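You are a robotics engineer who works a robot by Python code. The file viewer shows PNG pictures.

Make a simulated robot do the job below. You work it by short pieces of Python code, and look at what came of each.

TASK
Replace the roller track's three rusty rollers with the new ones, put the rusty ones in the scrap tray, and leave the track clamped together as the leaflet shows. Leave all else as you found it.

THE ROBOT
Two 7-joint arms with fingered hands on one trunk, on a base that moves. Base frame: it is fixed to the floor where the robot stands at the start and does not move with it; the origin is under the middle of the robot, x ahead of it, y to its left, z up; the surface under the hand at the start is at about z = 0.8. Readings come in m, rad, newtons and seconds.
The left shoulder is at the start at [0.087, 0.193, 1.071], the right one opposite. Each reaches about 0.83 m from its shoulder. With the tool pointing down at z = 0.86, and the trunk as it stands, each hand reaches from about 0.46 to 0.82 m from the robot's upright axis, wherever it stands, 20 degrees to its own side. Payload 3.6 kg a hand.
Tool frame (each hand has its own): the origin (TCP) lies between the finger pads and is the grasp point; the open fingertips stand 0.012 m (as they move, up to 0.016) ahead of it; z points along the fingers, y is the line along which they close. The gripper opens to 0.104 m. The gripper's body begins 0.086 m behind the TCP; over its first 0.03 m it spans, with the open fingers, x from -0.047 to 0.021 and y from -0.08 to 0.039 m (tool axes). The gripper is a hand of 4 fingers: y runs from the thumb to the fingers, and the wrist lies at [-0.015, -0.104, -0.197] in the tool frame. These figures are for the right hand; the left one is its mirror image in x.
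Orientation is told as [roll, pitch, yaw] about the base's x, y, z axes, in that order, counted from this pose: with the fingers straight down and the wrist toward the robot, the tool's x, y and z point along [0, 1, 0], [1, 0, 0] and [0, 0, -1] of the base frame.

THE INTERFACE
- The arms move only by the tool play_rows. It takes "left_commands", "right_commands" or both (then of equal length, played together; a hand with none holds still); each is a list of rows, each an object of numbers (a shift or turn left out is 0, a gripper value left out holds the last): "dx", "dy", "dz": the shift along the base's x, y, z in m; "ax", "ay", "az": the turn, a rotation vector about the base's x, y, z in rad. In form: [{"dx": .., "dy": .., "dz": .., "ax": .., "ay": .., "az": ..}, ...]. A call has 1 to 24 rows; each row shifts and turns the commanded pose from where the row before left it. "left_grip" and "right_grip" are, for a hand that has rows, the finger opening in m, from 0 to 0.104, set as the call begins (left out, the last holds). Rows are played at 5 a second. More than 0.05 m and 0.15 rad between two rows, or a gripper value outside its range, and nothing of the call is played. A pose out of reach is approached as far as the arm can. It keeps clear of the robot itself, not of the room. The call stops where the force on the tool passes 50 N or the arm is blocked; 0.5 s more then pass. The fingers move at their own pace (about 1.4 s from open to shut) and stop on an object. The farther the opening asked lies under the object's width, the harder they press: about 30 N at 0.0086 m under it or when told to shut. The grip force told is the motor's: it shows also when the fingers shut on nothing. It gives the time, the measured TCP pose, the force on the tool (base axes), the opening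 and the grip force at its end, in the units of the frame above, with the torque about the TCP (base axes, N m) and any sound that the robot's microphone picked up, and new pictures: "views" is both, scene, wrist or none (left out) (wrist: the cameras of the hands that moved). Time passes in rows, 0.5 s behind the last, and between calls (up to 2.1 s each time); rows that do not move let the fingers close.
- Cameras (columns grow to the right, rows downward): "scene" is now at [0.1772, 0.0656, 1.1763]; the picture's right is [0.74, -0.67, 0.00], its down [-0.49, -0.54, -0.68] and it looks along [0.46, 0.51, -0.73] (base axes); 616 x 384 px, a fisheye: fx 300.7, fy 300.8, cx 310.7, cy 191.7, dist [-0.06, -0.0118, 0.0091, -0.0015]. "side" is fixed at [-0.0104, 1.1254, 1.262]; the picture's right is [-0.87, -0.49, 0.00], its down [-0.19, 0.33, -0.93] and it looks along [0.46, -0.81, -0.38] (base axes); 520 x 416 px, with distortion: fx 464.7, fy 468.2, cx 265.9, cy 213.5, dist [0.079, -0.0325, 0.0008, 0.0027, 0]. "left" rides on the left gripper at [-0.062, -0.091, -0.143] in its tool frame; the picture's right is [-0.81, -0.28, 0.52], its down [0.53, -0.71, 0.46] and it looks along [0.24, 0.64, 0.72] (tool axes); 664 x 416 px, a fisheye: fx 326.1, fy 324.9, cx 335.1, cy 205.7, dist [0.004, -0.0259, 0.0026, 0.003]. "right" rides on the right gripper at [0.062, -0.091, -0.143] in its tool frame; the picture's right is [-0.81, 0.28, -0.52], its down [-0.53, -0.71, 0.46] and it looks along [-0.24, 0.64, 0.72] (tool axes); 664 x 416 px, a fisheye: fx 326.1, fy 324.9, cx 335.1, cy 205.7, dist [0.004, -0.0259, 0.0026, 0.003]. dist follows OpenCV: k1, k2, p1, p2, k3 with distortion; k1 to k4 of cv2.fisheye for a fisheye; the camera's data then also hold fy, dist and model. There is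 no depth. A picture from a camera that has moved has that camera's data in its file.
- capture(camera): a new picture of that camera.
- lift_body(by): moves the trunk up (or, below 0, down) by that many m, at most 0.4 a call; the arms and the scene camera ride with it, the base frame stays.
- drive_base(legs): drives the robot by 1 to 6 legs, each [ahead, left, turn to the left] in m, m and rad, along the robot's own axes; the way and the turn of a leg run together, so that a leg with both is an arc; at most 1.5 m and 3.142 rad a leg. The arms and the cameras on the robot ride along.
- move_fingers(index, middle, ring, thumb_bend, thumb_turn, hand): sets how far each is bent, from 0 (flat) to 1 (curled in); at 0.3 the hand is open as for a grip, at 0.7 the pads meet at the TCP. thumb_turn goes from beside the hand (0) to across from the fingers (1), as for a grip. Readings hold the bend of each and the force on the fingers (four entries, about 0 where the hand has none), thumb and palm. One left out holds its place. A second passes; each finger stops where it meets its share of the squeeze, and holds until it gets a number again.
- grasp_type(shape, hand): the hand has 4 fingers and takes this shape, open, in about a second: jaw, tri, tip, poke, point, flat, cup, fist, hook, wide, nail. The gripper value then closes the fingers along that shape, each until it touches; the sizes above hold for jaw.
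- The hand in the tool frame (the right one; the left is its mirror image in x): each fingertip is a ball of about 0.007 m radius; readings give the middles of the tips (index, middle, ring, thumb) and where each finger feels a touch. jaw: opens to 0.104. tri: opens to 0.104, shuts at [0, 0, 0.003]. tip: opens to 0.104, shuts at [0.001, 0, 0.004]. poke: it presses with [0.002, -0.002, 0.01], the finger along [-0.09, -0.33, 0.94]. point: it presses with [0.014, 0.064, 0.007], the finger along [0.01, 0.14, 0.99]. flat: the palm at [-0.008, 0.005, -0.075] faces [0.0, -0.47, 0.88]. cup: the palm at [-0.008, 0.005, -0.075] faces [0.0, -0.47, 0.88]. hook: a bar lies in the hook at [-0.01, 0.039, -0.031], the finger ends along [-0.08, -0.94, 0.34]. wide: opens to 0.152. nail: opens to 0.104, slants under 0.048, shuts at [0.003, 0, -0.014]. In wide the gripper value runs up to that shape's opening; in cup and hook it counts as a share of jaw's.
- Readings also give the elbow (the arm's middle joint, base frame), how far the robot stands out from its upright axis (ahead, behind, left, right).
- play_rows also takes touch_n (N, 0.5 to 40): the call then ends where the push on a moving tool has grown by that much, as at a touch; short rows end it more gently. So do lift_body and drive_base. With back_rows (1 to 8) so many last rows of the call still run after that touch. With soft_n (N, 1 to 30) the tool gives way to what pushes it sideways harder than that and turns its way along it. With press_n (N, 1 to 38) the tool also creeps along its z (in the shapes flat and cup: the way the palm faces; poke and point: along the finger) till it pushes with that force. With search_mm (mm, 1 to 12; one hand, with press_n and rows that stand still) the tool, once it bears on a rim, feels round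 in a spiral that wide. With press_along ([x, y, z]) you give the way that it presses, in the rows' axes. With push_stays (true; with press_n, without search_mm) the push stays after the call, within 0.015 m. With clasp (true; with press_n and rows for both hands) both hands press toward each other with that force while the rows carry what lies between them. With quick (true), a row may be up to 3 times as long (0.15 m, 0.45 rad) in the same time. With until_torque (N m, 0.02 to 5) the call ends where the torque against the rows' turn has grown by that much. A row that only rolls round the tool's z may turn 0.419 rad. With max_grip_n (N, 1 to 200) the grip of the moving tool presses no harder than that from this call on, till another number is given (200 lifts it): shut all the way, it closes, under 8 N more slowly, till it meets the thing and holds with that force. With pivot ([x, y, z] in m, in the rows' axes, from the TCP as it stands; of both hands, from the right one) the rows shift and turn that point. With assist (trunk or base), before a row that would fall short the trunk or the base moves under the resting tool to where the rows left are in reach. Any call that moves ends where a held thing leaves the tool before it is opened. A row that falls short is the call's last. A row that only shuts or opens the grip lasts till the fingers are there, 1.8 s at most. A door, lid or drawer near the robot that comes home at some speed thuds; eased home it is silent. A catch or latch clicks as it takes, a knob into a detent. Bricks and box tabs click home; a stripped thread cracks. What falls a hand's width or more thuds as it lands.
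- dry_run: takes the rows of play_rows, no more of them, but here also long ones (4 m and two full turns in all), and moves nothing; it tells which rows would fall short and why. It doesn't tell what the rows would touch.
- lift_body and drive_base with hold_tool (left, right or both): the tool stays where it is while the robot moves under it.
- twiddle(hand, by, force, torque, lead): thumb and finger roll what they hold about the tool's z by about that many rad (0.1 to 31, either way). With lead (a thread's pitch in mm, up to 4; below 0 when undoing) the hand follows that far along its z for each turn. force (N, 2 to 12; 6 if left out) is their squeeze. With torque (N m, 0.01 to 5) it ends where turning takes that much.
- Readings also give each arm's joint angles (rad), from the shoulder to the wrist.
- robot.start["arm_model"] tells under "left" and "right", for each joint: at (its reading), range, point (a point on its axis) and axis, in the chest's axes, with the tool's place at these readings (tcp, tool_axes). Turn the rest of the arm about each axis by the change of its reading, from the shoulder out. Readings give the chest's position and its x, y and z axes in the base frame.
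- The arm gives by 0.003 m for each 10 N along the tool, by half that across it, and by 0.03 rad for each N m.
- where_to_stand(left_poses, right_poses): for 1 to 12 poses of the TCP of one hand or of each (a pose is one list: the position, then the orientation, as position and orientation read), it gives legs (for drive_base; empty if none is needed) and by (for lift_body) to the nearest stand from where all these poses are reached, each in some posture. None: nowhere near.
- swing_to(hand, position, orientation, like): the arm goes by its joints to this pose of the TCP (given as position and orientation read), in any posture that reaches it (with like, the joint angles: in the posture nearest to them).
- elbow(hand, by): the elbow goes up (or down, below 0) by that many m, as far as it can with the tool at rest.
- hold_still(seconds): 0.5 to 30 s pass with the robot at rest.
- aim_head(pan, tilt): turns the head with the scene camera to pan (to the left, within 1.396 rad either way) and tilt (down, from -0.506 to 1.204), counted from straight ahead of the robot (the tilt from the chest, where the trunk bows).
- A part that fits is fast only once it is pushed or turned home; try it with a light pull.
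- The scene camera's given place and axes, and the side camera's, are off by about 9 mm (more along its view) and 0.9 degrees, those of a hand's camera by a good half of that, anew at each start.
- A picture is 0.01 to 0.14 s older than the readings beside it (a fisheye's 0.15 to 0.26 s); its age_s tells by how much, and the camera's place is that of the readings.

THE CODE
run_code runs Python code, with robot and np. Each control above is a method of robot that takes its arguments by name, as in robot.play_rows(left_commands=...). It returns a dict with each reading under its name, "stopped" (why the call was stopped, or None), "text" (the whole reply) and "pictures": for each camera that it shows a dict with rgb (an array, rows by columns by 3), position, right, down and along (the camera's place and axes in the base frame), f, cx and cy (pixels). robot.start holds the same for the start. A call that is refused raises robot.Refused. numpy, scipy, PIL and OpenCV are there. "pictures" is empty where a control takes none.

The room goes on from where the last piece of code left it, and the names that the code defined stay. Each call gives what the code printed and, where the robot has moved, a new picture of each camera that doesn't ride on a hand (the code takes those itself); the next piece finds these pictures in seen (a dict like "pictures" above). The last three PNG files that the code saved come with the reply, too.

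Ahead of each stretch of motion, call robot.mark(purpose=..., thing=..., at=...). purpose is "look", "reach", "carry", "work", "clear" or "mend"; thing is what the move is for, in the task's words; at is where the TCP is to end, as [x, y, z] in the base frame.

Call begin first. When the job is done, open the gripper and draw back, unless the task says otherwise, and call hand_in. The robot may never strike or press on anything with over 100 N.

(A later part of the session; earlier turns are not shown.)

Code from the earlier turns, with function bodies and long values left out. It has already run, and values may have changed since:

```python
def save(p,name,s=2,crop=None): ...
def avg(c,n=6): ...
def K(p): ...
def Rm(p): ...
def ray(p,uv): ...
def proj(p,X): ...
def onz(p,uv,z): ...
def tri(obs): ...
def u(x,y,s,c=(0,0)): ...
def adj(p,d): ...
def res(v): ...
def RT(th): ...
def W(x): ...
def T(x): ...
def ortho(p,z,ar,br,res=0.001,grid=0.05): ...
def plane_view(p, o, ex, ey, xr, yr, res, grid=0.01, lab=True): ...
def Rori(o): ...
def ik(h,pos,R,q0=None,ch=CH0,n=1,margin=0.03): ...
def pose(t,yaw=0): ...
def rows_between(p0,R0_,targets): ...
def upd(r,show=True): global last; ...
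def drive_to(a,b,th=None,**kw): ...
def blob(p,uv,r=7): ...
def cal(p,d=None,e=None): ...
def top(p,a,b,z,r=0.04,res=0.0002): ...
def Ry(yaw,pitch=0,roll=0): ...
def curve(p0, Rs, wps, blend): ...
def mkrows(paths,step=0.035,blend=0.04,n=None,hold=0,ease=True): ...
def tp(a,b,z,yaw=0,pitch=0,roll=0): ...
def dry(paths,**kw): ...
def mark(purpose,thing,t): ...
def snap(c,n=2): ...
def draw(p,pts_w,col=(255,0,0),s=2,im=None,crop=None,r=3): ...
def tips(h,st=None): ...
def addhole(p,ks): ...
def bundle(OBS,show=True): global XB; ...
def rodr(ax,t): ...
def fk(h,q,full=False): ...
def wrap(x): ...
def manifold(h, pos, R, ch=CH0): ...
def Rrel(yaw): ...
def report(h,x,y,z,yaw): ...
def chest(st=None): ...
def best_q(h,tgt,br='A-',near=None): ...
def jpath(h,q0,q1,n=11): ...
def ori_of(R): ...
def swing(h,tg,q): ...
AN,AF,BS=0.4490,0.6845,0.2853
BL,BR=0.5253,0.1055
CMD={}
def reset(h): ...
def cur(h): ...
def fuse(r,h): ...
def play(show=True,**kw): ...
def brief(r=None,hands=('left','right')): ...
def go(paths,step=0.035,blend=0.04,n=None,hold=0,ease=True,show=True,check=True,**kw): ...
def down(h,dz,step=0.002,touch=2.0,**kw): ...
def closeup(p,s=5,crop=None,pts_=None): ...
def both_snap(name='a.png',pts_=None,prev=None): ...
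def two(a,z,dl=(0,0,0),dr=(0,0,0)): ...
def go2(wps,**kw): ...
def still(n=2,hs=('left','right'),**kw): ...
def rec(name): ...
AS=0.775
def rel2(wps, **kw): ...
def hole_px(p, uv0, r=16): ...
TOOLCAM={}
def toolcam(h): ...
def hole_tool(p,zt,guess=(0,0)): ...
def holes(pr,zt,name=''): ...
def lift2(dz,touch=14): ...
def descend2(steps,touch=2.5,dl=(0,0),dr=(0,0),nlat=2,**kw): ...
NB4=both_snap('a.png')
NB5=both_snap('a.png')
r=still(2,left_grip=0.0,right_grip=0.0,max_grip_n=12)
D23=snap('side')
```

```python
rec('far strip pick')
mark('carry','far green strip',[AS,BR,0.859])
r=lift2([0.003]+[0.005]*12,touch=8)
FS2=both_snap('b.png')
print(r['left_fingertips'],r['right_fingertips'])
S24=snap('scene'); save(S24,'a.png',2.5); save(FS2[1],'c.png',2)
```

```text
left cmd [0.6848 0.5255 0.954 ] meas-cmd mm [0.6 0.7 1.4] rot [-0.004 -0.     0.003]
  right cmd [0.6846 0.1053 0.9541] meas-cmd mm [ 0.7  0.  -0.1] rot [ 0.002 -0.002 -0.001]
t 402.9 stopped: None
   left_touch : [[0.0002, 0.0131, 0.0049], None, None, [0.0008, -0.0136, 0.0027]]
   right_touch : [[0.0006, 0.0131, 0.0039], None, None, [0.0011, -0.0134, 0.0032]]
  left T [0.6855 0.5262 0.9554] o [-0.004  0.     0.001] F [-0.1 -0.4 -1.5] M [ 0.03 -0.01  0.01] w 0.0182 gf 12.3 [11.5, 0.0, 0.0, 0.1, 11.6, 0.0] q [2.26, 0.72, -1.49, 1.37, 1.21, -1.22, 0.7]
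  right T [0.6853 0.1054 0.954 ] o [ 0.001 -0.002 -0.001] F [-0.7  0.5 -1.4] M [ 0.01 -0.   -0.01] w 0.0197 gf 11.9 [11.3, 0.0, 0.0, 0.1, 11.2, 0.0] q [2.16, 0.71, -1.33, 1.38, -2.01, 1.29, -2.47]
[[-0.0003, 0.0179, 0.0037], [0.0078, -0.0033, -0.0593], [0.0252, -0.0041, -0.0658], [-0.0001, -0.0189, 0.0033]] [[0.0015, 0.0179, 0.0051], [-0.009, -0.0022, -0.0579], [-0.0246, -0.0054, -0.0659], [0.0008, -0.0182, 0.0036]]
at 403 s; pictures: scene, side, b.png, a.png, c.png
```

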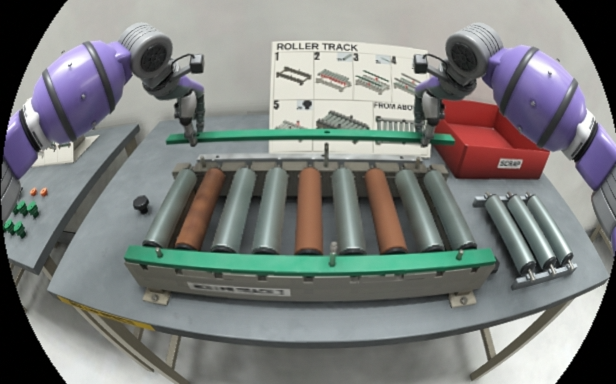

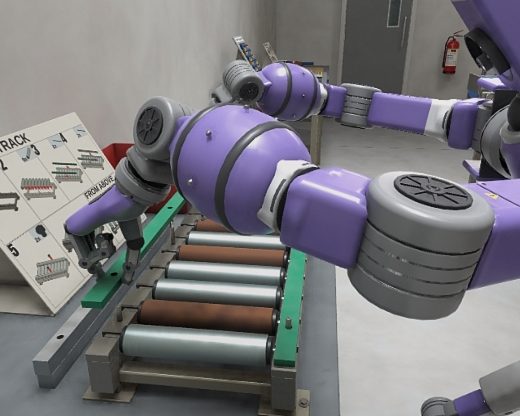

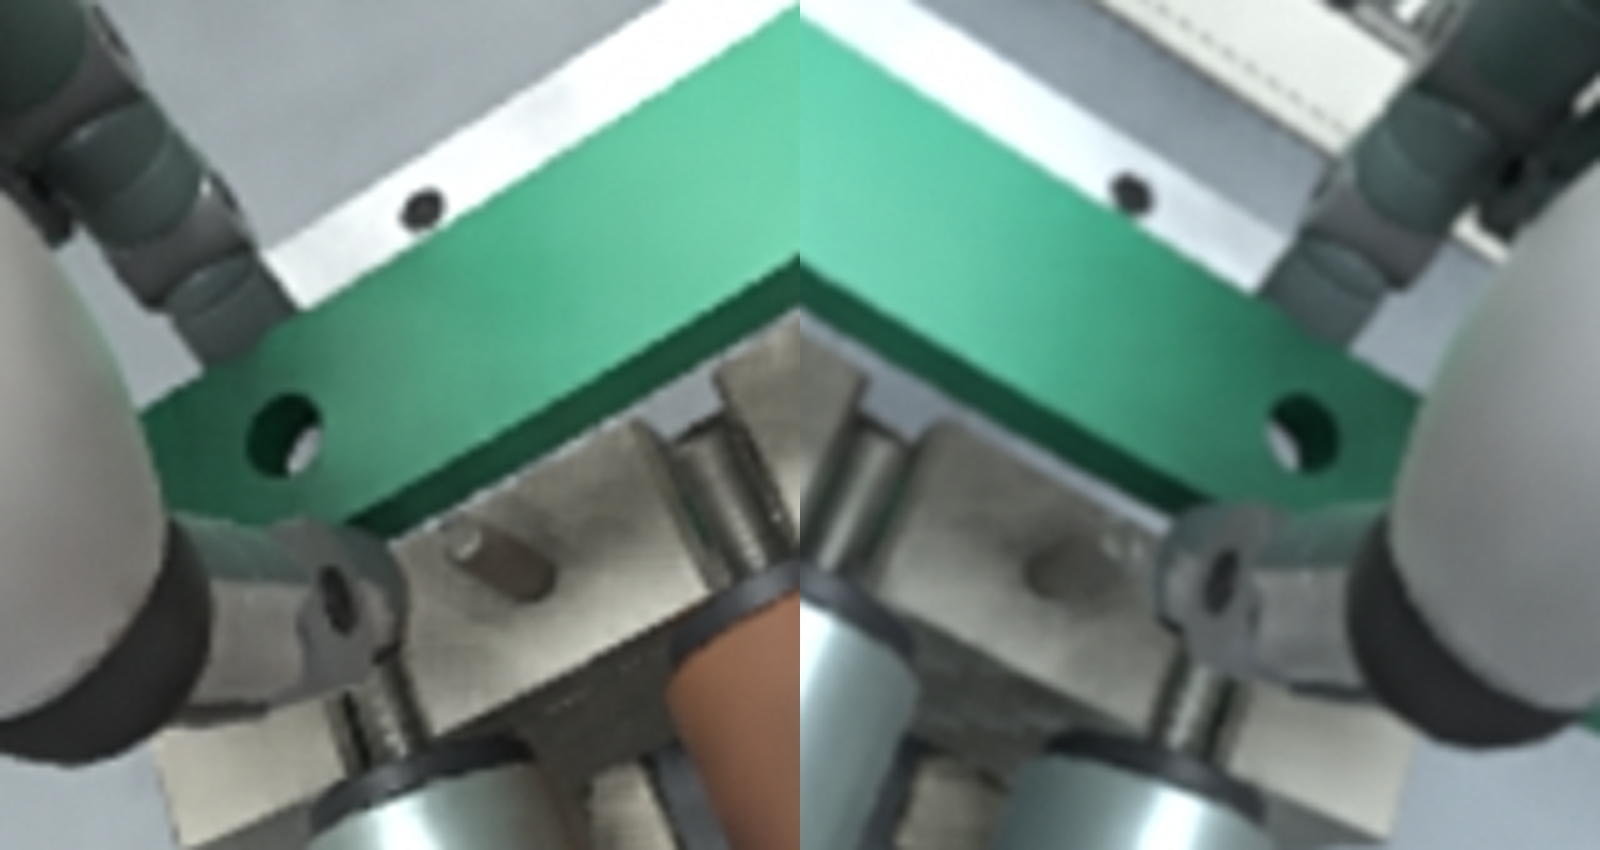

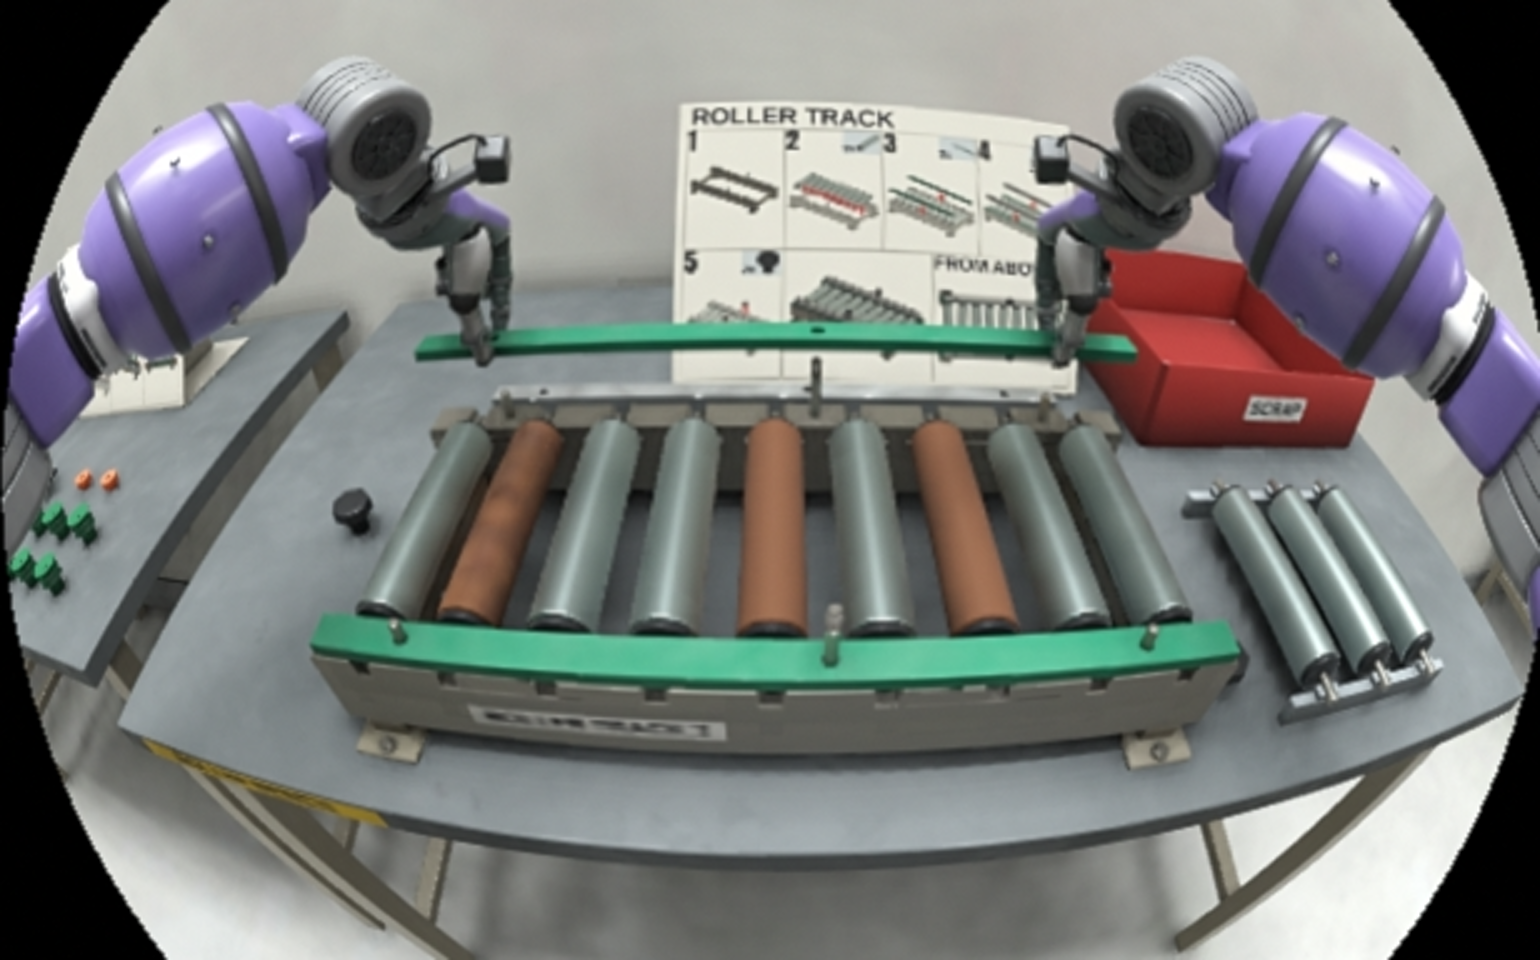

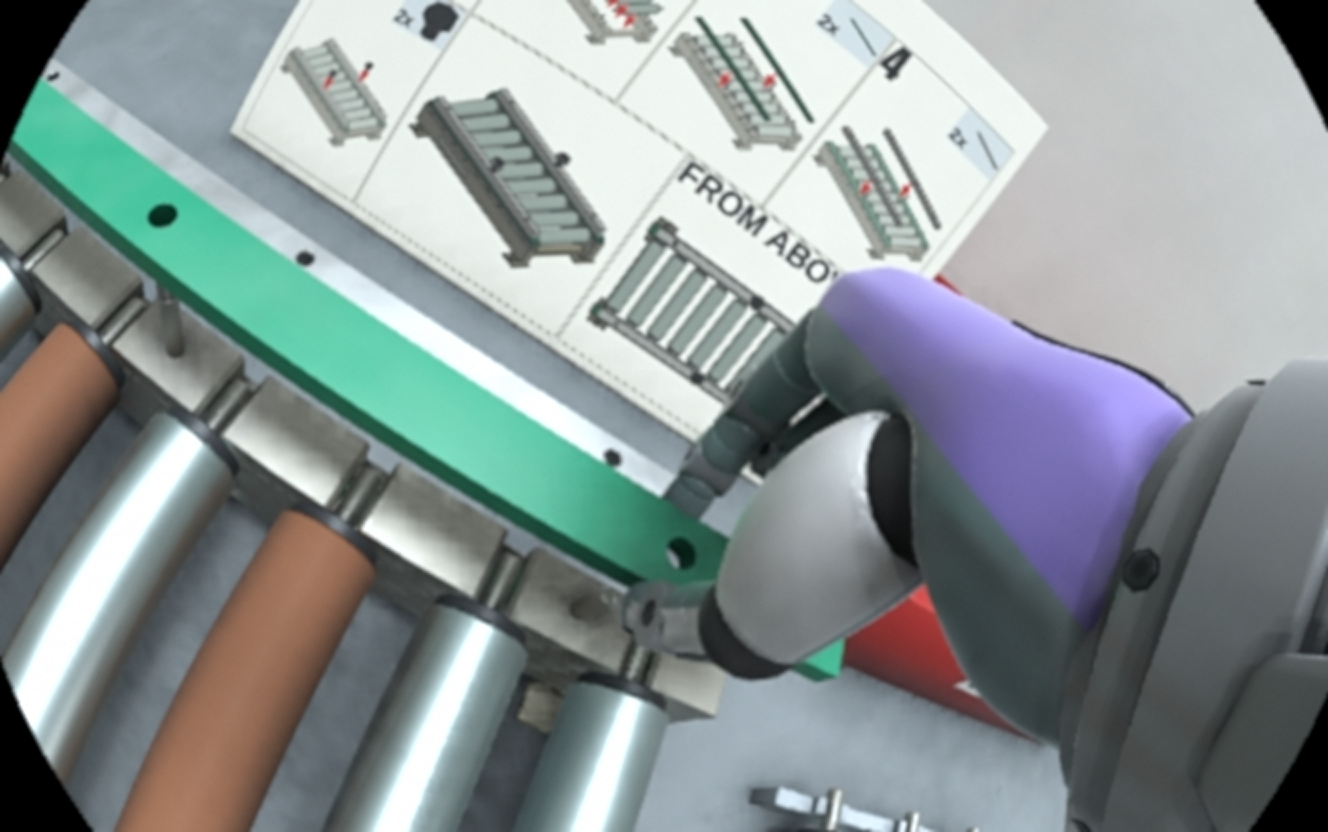

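```python
r=rel2([(AS+0.0005,0.956),(AS+0.0005,0.870)],step=0.025,blend=0.035)
r=descend2([0.004,0.003]+[0.002]*5,touch=2.0)
FS3=both_snap('a.png')
D25=snap('side'); save(D25,'c.png',8,(10,280,130,396))
```

```text
left cmd [0.7757 0.5255 0.8699] meas-cmd mm [ 0.6 -0.2 -0.5] rot [ 0.005 -0.004  0.007]
  right cmd [0.7755 0.1053 0.87  ] meas-cmd mm [ 1.7 -0.4 -0.3] rot [-0.    -0.002  0.   ]
t 405.4 stopped: None
   left_touch : [[-0.0001, 0.0135, 0.0037], None, None, [-0.0005, -0.0137, 0.0029]]
   right_touch : [[0.001, 0.0134, 0.0035], None, None, [0.0006, -0.0136, 0.0028]]
  left T [0.7763 0.5253 0.8694] o [ 0.005 -0.004  0.005] F [-0.6  0.1 -0.7] M [-0.01  0.02 -0.01] w 0.0182 gf 12.1 [11.4, 0.0, 0.0, 0.0, 11.6, 0.0] q [2.11, 0.37, -1.48, 0.66, 1.26, -0.96, 0.37]
  right T [0.7772 0.105  0.8697] o [-0.001 -0.002  0.   ] F [-1.1 -0.1 -0.8] M [0.02 0.   0.01] w 0.0195 gf 12.4 [11.1, 0.0, 0.0, 0.0, 11.2, 0.0] q [2.06, 0.37, -1.34, 0.67, -1.98, 1.0, -2.81]
  left cmd [0.7757 0.5255 0.8558] meas-cmd mm [1.5 0.3 0. ] rot [ 0.003 -0.005  0.006]
  right cmd [0.7755 0.1053 0.8581] meas-cmd mm [ 1.6  0.3 -0. ] rot [-0.    -0.002  0.002]
t 407.4 stopped: stopped in row 7 (left hand): the force on the tool changed by as much as was asked; the commanded pose now lies on the row's line, as far along as the tool got
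   left_touch : [[0.0006, 0.0122, 0.0043], None, None, [-0.001, -0.0134, 0.0035]]
   right_touch : [[0.0, 0.0134, 0.0041], None, None, [0.0017, -0.0136, 0.0021]]
  left T [0.7772 0.5258 0.8558] o [ 0.003 -0.005  0.004] F [ 0.1 -0.   0.2] M [ 0.01 -0.02 -0.02] w 0.0192 gf 11.4 [12.4, 0.1, 0.1, 0.0, 12.3, 0.0] q [2.09, 0.37, -1.48, 0.66, 1.25, -0.94, 0.37]
  right T [0.7771 0.1057 0.8581] o [-0.001 -0.002  0.002] F [1.  0.4 0.8] M [-0.02 -0.01  0.05] w 0.0196 gf 11.9 [11.9, 0.0, 0.0, 0.0, 12.2, 0.0] q [2.04, 0.36, -1.34, 0.66, -1.98, 0.98, -2.81]
at 407 s; pictures: scene, side, a.png, c.png
```

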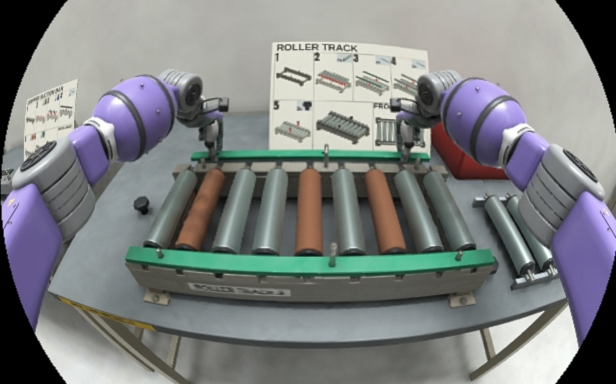

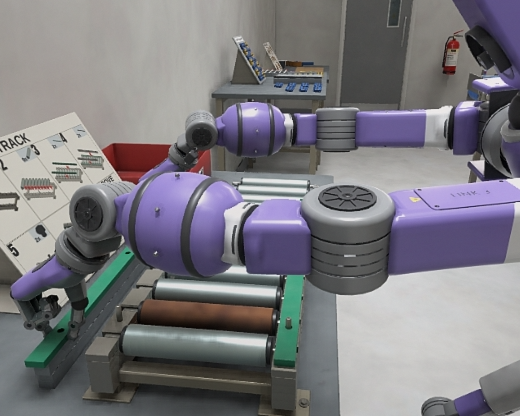

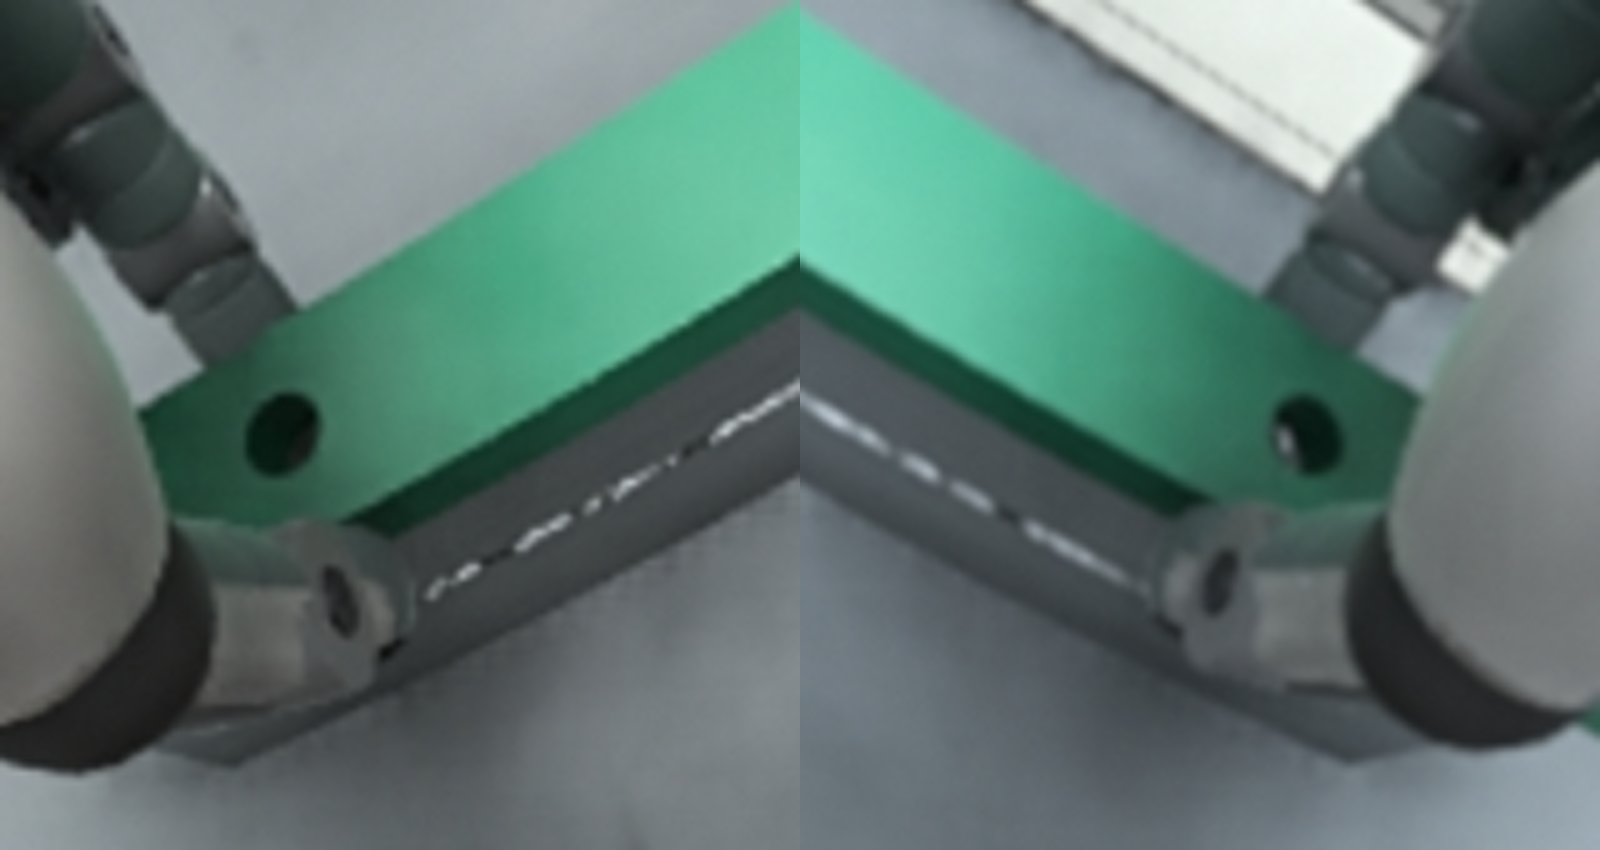

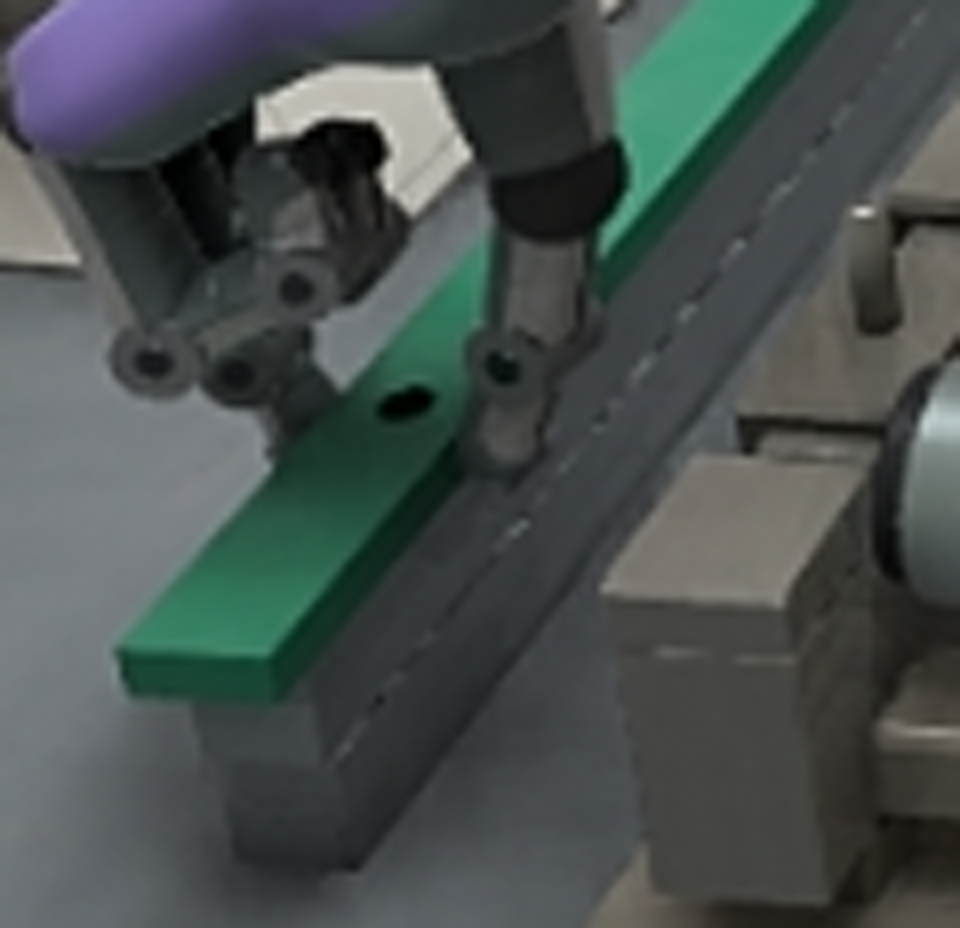

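```python
rec('far strip set')
for h in CMD: CMD[h][2]=np.ones(3)
mark('clear','far green strip',[AS,BR,0.94])
r=still(2,left_grip=0.042,right_grip=0.042,show=False)
FS4=both_snap('a.png')
mark('reach','near green strip',[AN,BR,0.891])
r=go2([(AS,0.945),(AN,0.945),(AN,0.908)],step=0.035,blend=0.035)
r=go2([(AN,0.8908)],step=0.006,touch_n=3.0)
NS0=both_snap('b.png')
```

```text
left cmd [0.449  0.5253 0.9083] meas-cmd mm [-0.1  0.1  0.8] rot [ 0.003 -0.004  0.005]
  right cmd [0.4489 0.1055 0.9074] meas-cmd mm [-0.4 -0.  -1.6] rot [-0.001 -0.002  0.   ]
t 413.0 stopped: None
  left T [0.4489 0.5254 0.9088] o [ 0.003 -0.004  0.005] F [ 0.3 -0.1  0.2] M [ 0.   -0.02 -0.01] w 0.0415 gf 0.1 [0.0, 0.0, 0.0, 0.0, 0.1, 0.0] q [2.17, 1.25, -1.45, 2.44, 1.06, -1.42, 1.23]
  right T [0.4486 0.1055 0.9064] o [-0.001 -0.002  0.   ] F [-0.9  0.2 -0.8] M [-0.01 -0.04  0.02] w 0.0406 gf 0.1 [0.1, 0.0, 0.0, 0.0, 0.1, 0.1] q [2.03, 1.26, -1.31, 2.44, -2.09, 1.44, -1.95]
  left cmd [0.4488 0.5254 0.891 ] meas-cmd mm [-0.8  0.4  0.7] rot [ 0.005 -0.004  0.005]
  right cmd [0.449  0.1057 0.8908] meas-cmd mm [0.  0.7 0. ] rot [-0.001 -0.002  0.   ]
t 414.3 stopped: None
  left T [0.4482 0.5257 0.8915] o [ 0.005 -0.004  0.005] F [ 0.4  0.3 -0.1] M [ 0.02 -0.03 -0.01] w 0.0415 gf 0.0 [0.0, 0.0, 0.0, 0.0, 0.1, 0.0] q [2.18, 1.25, -1.53, 2.45, 1.0, -1.38, 1.25]
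  right T [0.449  0.1062 0.8908] o [-0.001 -0.002  0.   ] F [ 0.2  0.3 -0.1] M [-0.   -0.01  0.  ] w 0.0406 gf 0.1 [0.0, 0.0, 0.0, 0.0, 0.0, 0.1] q [1.99, 1.25, -1.33, 2.45, -2.15, 1.42, -1.93]
at 414 s; pictures: scene, side, a.png, b.png
```

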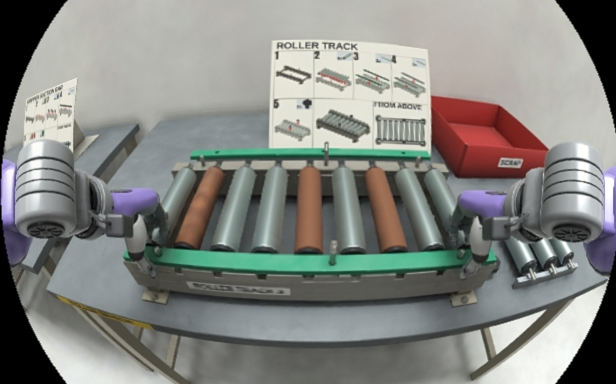

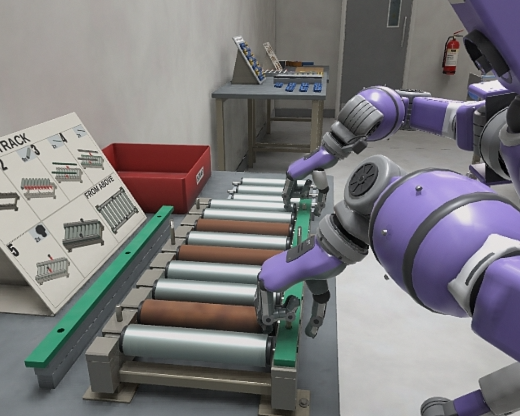

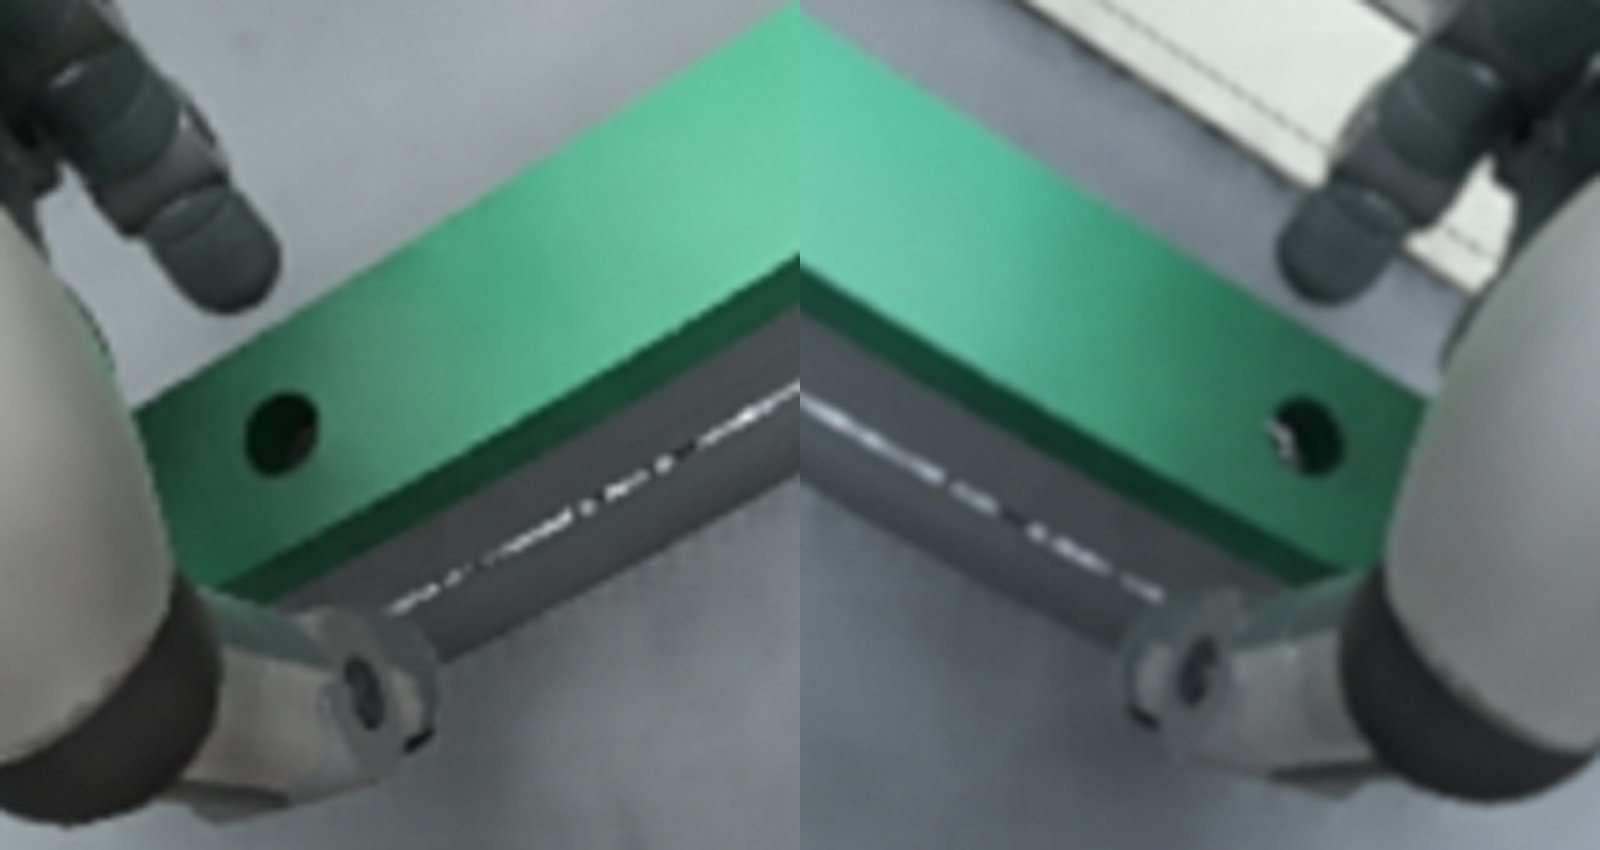

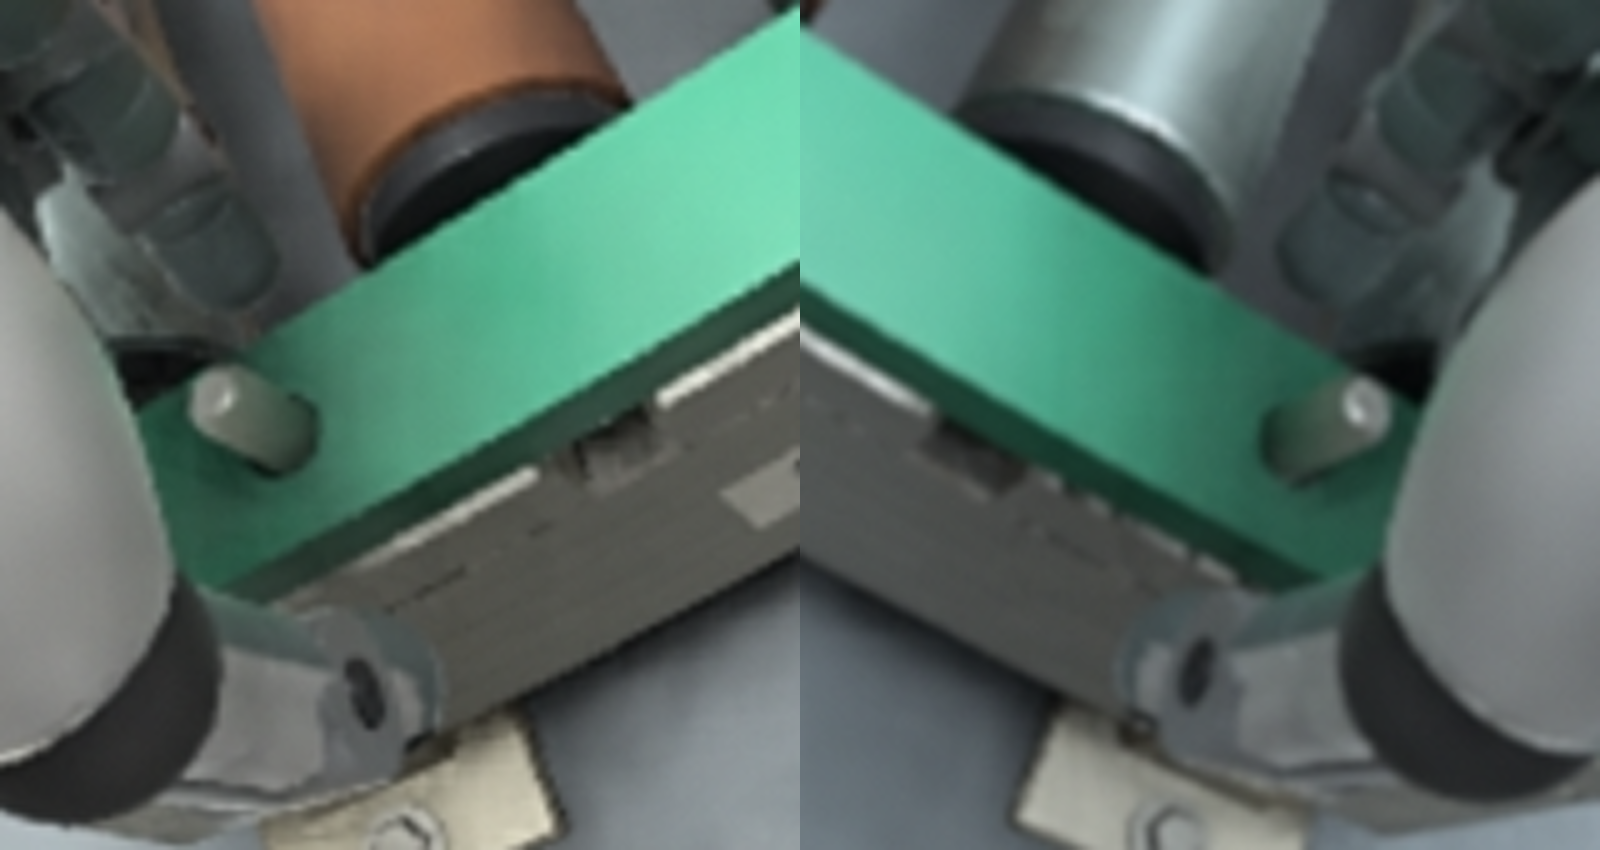

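```python
r=still(2,left_grip=0.0,right_grip=0.0,max_grip_n=12)
NS1=both_snap('a.png'); rec('near strip pick')
ok=all(r.get(h+'_touch') and r[h+'_touch'][0] and r[h+'_touch'][3] and 0.0235<r[h+'_touch'][0][1]-r[h+'_touch'][3][1]<0.0285 for h in ['left','right']); print(ok)
if ok:
    mark('carry','near green strip',[AS,BR,0.868])
    r=lift2([0.003]+[0.005]*12,touch=8)
    NS2=both_snap('b.png')
```

```text
left cmd [0.4488 0.5254 0.891 ] meas-cmd mm [-0.3  0.3  0.6] rot [ 0.002 -0.004  0.004]
  right cmd [0.449  0.1057 0.8908] meas-cmd mm [0.2 0.5 0.3] rot [-0.001 -0.002  0.   ]
t 416.2 stopped: None
   left_touch : [[0.0004, 0.012, 0.005], None, None, [0.0001, -0.0137, 0.003]]
   right_touch : [[0.0001, 0.012, 0.0049], None, None, [-0.0003, -0.0146, 0.0036]]
  left T [0.4485 0.5257 0.8916] o [ 0.003 -0.005  0.005] F [ 0.9 -0.1  0.2] M [-0.01 -0.04  0.  ] w 0.0171 gf 12.0 [14.1, 0.1, 0.0, 0.0, 11.4, 0.0] q [2.18, 1.25, -1.53, 2.45, 1.0, -1.38, 1.25]
  right T [0.4492 0.1062 0.8911] o [-0.001 -0.002  0.   ] F [0.  0.2 0.3] M [0.02 0.04 0.  ] w 0.0185 gf 11.5 [11.4, 0.1, 0.1, 0.0, 10.8, 0.0] q [1.99, 1.25, -1.33, 2.45, -2.15, 1.42, -1.93]
True
  left cmd [0.4488 0.5254 0.954 ] meas-cmd mm [-0.7 -0.6  0.7] rot [ 0.002 -0.004  0.004]
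  right cmd [0.449  0.1057 0.9538] meas-cmd mm [ 0.2 -1.1 -1.3] rot [-0.001  0.     0.   ]
t 419.2 stopped: None
   left_touch : [[0.0, 0.0124, 0.0042], None, None, [0.0002, -0.0142, 0.0031]]
   right_touch : [[0.0004, 0.0131, 0.0042], None, None, [0.0007, -0.0132, 0.0027]]
  left T [0.448  0.5248 0.9547] o [ 0.003 -0.005  0.005] F [ 0.5 -0.9  0. ] M [-0.02 -0.01  0.01] w 0.0181 gf 11.5 [12.2, 0.0, 0.1, 0.0, 12.2, 0.1] q [2.3, 1.23, -1.4, 2.41, 1.22, -1.49, 1.18]
  right T [0.4492 0.1046 0.9525] o [-0.001  0.     0.   ] F [ 0.9  0.5 -0.3] M [ 0.05 -0.04  0.06] w 0.0195 gf 11.9 [12.3, 0.0, 0.1, 0.0, 12.4, 0.0] q [2.15, 1.23, -1.25, 2.41, -1.94, 1.52, -1.99]
at 419 s; pictures: scene, side, a.png, b.png
```

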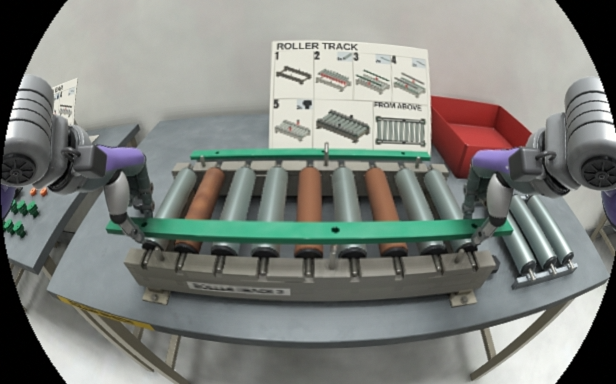

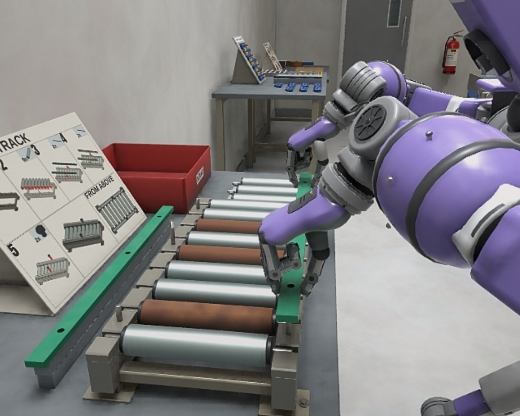

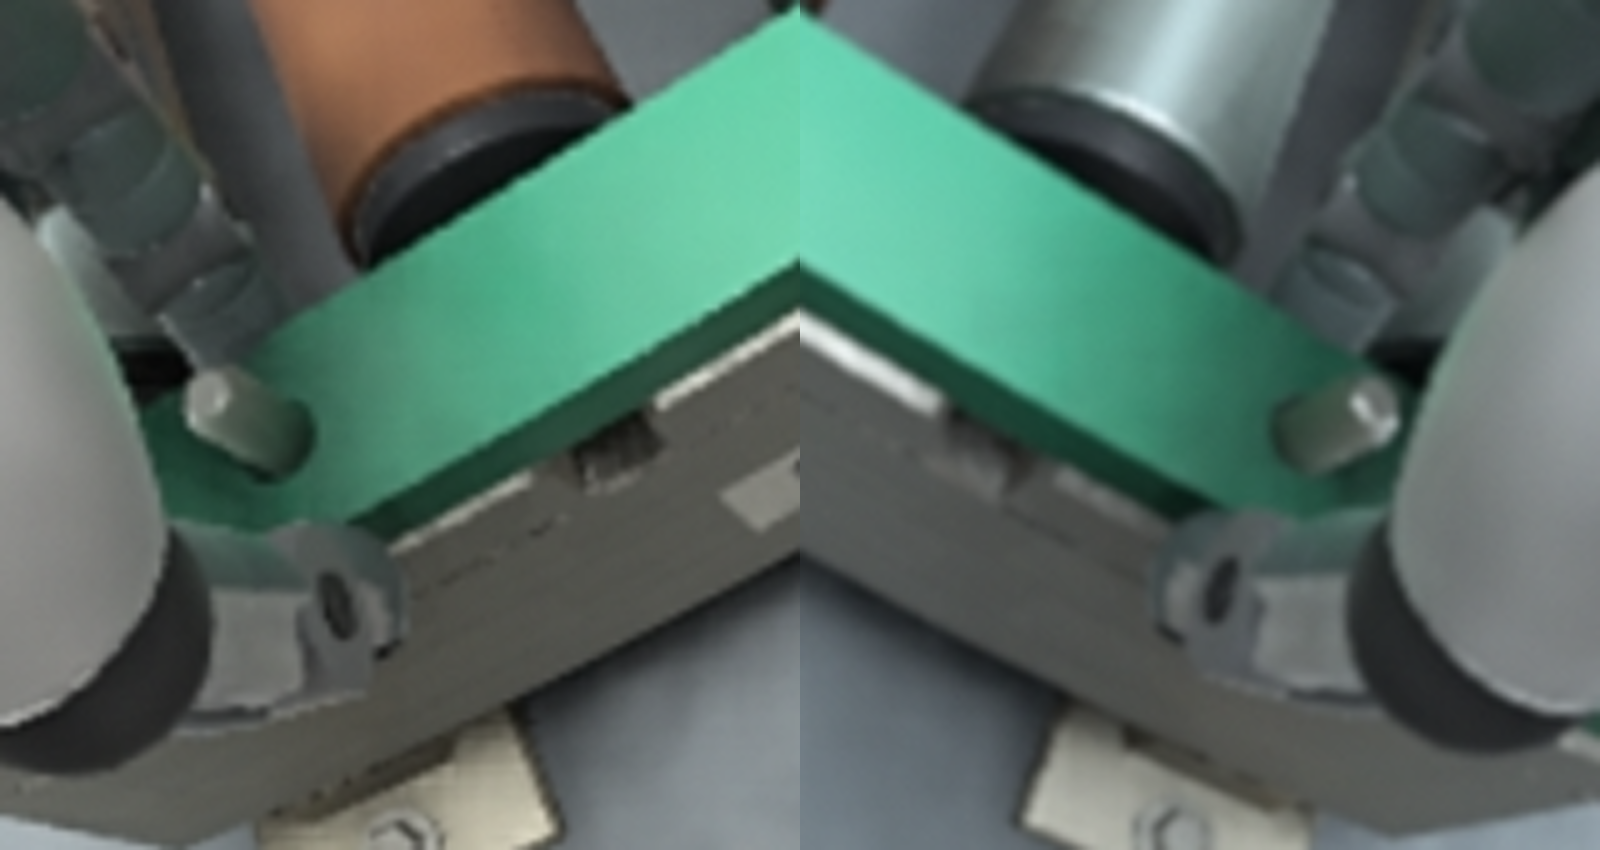

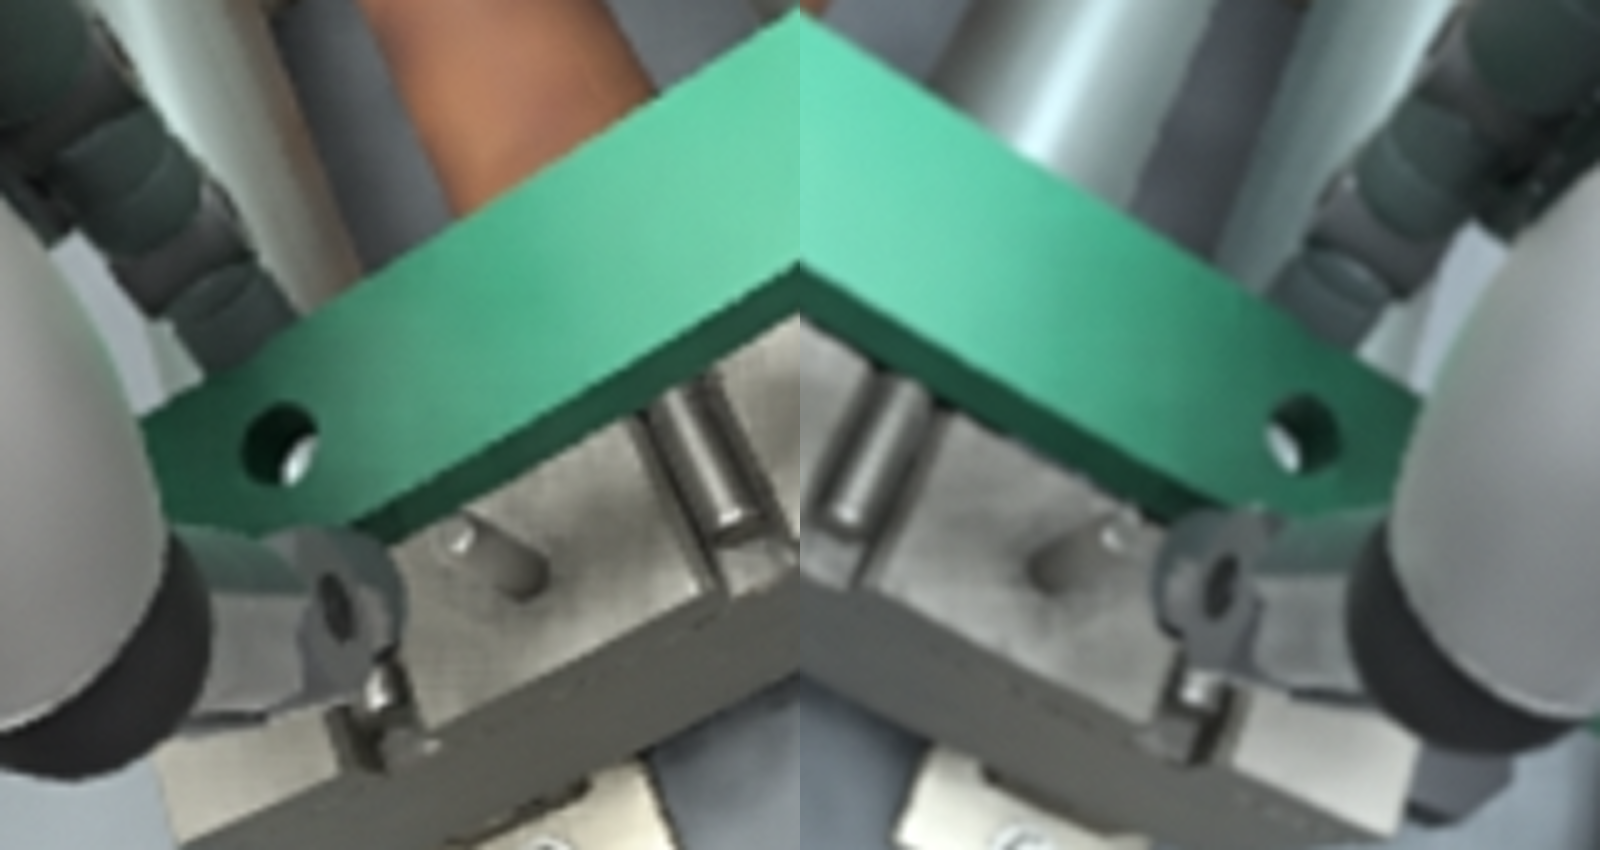

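```python
r=rel2([(AN+0.02,0.962),(AS+0.0007,0.962),(AS+0.0007,0.879)],step=0.03,blend=0.035)
r=descend2([0.004,0.003]+[0.002]*5,touch=2.0)
NS3=both_snap('a.png')
D26=snap('side'); save(D26,'c.png',8,(10,280,130,396))
S26=snap('scene')
```

```text
left cmd [0.7755 0.5254 0.8792] meas-cmd mm [ 0.1 -1.1 -0.7] rot [ 0.002 -0.003  0.004]
  right cmd [0.7757 0.1057 0.879 ] meas-cmd mm [ 1.7 -1.1  0.3] rot [ 0.001 -0.002  0.001]
t 423.3 stopped: None
   left_touch : [[-0.0006, 0.0125, 0.004], None, None, [0.0003, -0.0136, 0.0035]]
   right_touch : [[0.0002, 0.0134, 0.0038], None, None, [0.0004, -0.0128, 0.003]]
  left T [0.7756 0.5243 0.8785] o [ 0.003 -0.004  0.005] F [ 0.2  0.4 -0.1] M [-0.    0.02  0.01] w 0.018 gf 12.1 [12.0, 0.2, 0.0, 0.0, 11.9, 0.0] q [2.13, 0.38, -1.46, 0.69, 1.24, -1.0, 0.37]
  right T [0.7774 0.1047 0.8793] o [ 0.001 -0.002  0.001] F [ 0.4 -0.1 -0.3] M [ 0.02 -0.04 -0.01] w 0.0174 gf 12.2 [12.3, 0.1, 0.1, 0.0, 11.9, 0.1] q [2.08, 0.37, -1.31, 0.68, -2.0, 1.03, -2.81]
  left cmd [0.7755 0.5254 0.8682] meas-cmd mm [-0.2 -0.3 -0. ] rot [ 0.002 -0.004  0.004]
  right cmd [0.7757 0.1057 0.8676] meas-cmd mm [0.7 0.2 0. ] rot [ 0.    -0.002  0.002]
t 425.2 stopped: stopped in row 7 (right hand): the force on the tool changed by as much as was asked; the commanded pose now lies on the row's line, as far along as the tool got
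   left_touch : [[-0.0001, 0.0124, 0.0041], None, None, [-0.0005, -0.0141, 0.0029]]
   right_touch : [[-0.0004, 0.0121, 0.0039], None, None, [-0.0002, -0.014, 0.0031]]
  left T [0.7753 0.5251 0.8682] o [ 0.003 -0.005  0.005] F [ 0.1 -0.7  0.2] M [-0.02 -0.01  0.05] w 0.0184 gf 12.1 [12.3, 0.0, 0.1, 0.0, 12.3, 0.1] q [2.11, 0.38, -1.45, 0.69, 1.23, -0.98, 0.38]
  right T [0.7764 0.1059 0.8676] o [ 0.    -0.002  0.002] F [-0.2 -0.8  0.5] M [ 0.02 -0.04  0.02] w 0.0176 gf 12.1 [12.4, 0.1, 0.1, 0.0, 12.2, 0.1] q [2.06, 0.37, -1.32, 0.68, -2.0, 1.01, -2.8]
at 425 s; pictures: scene, side, a.png, c.png
```

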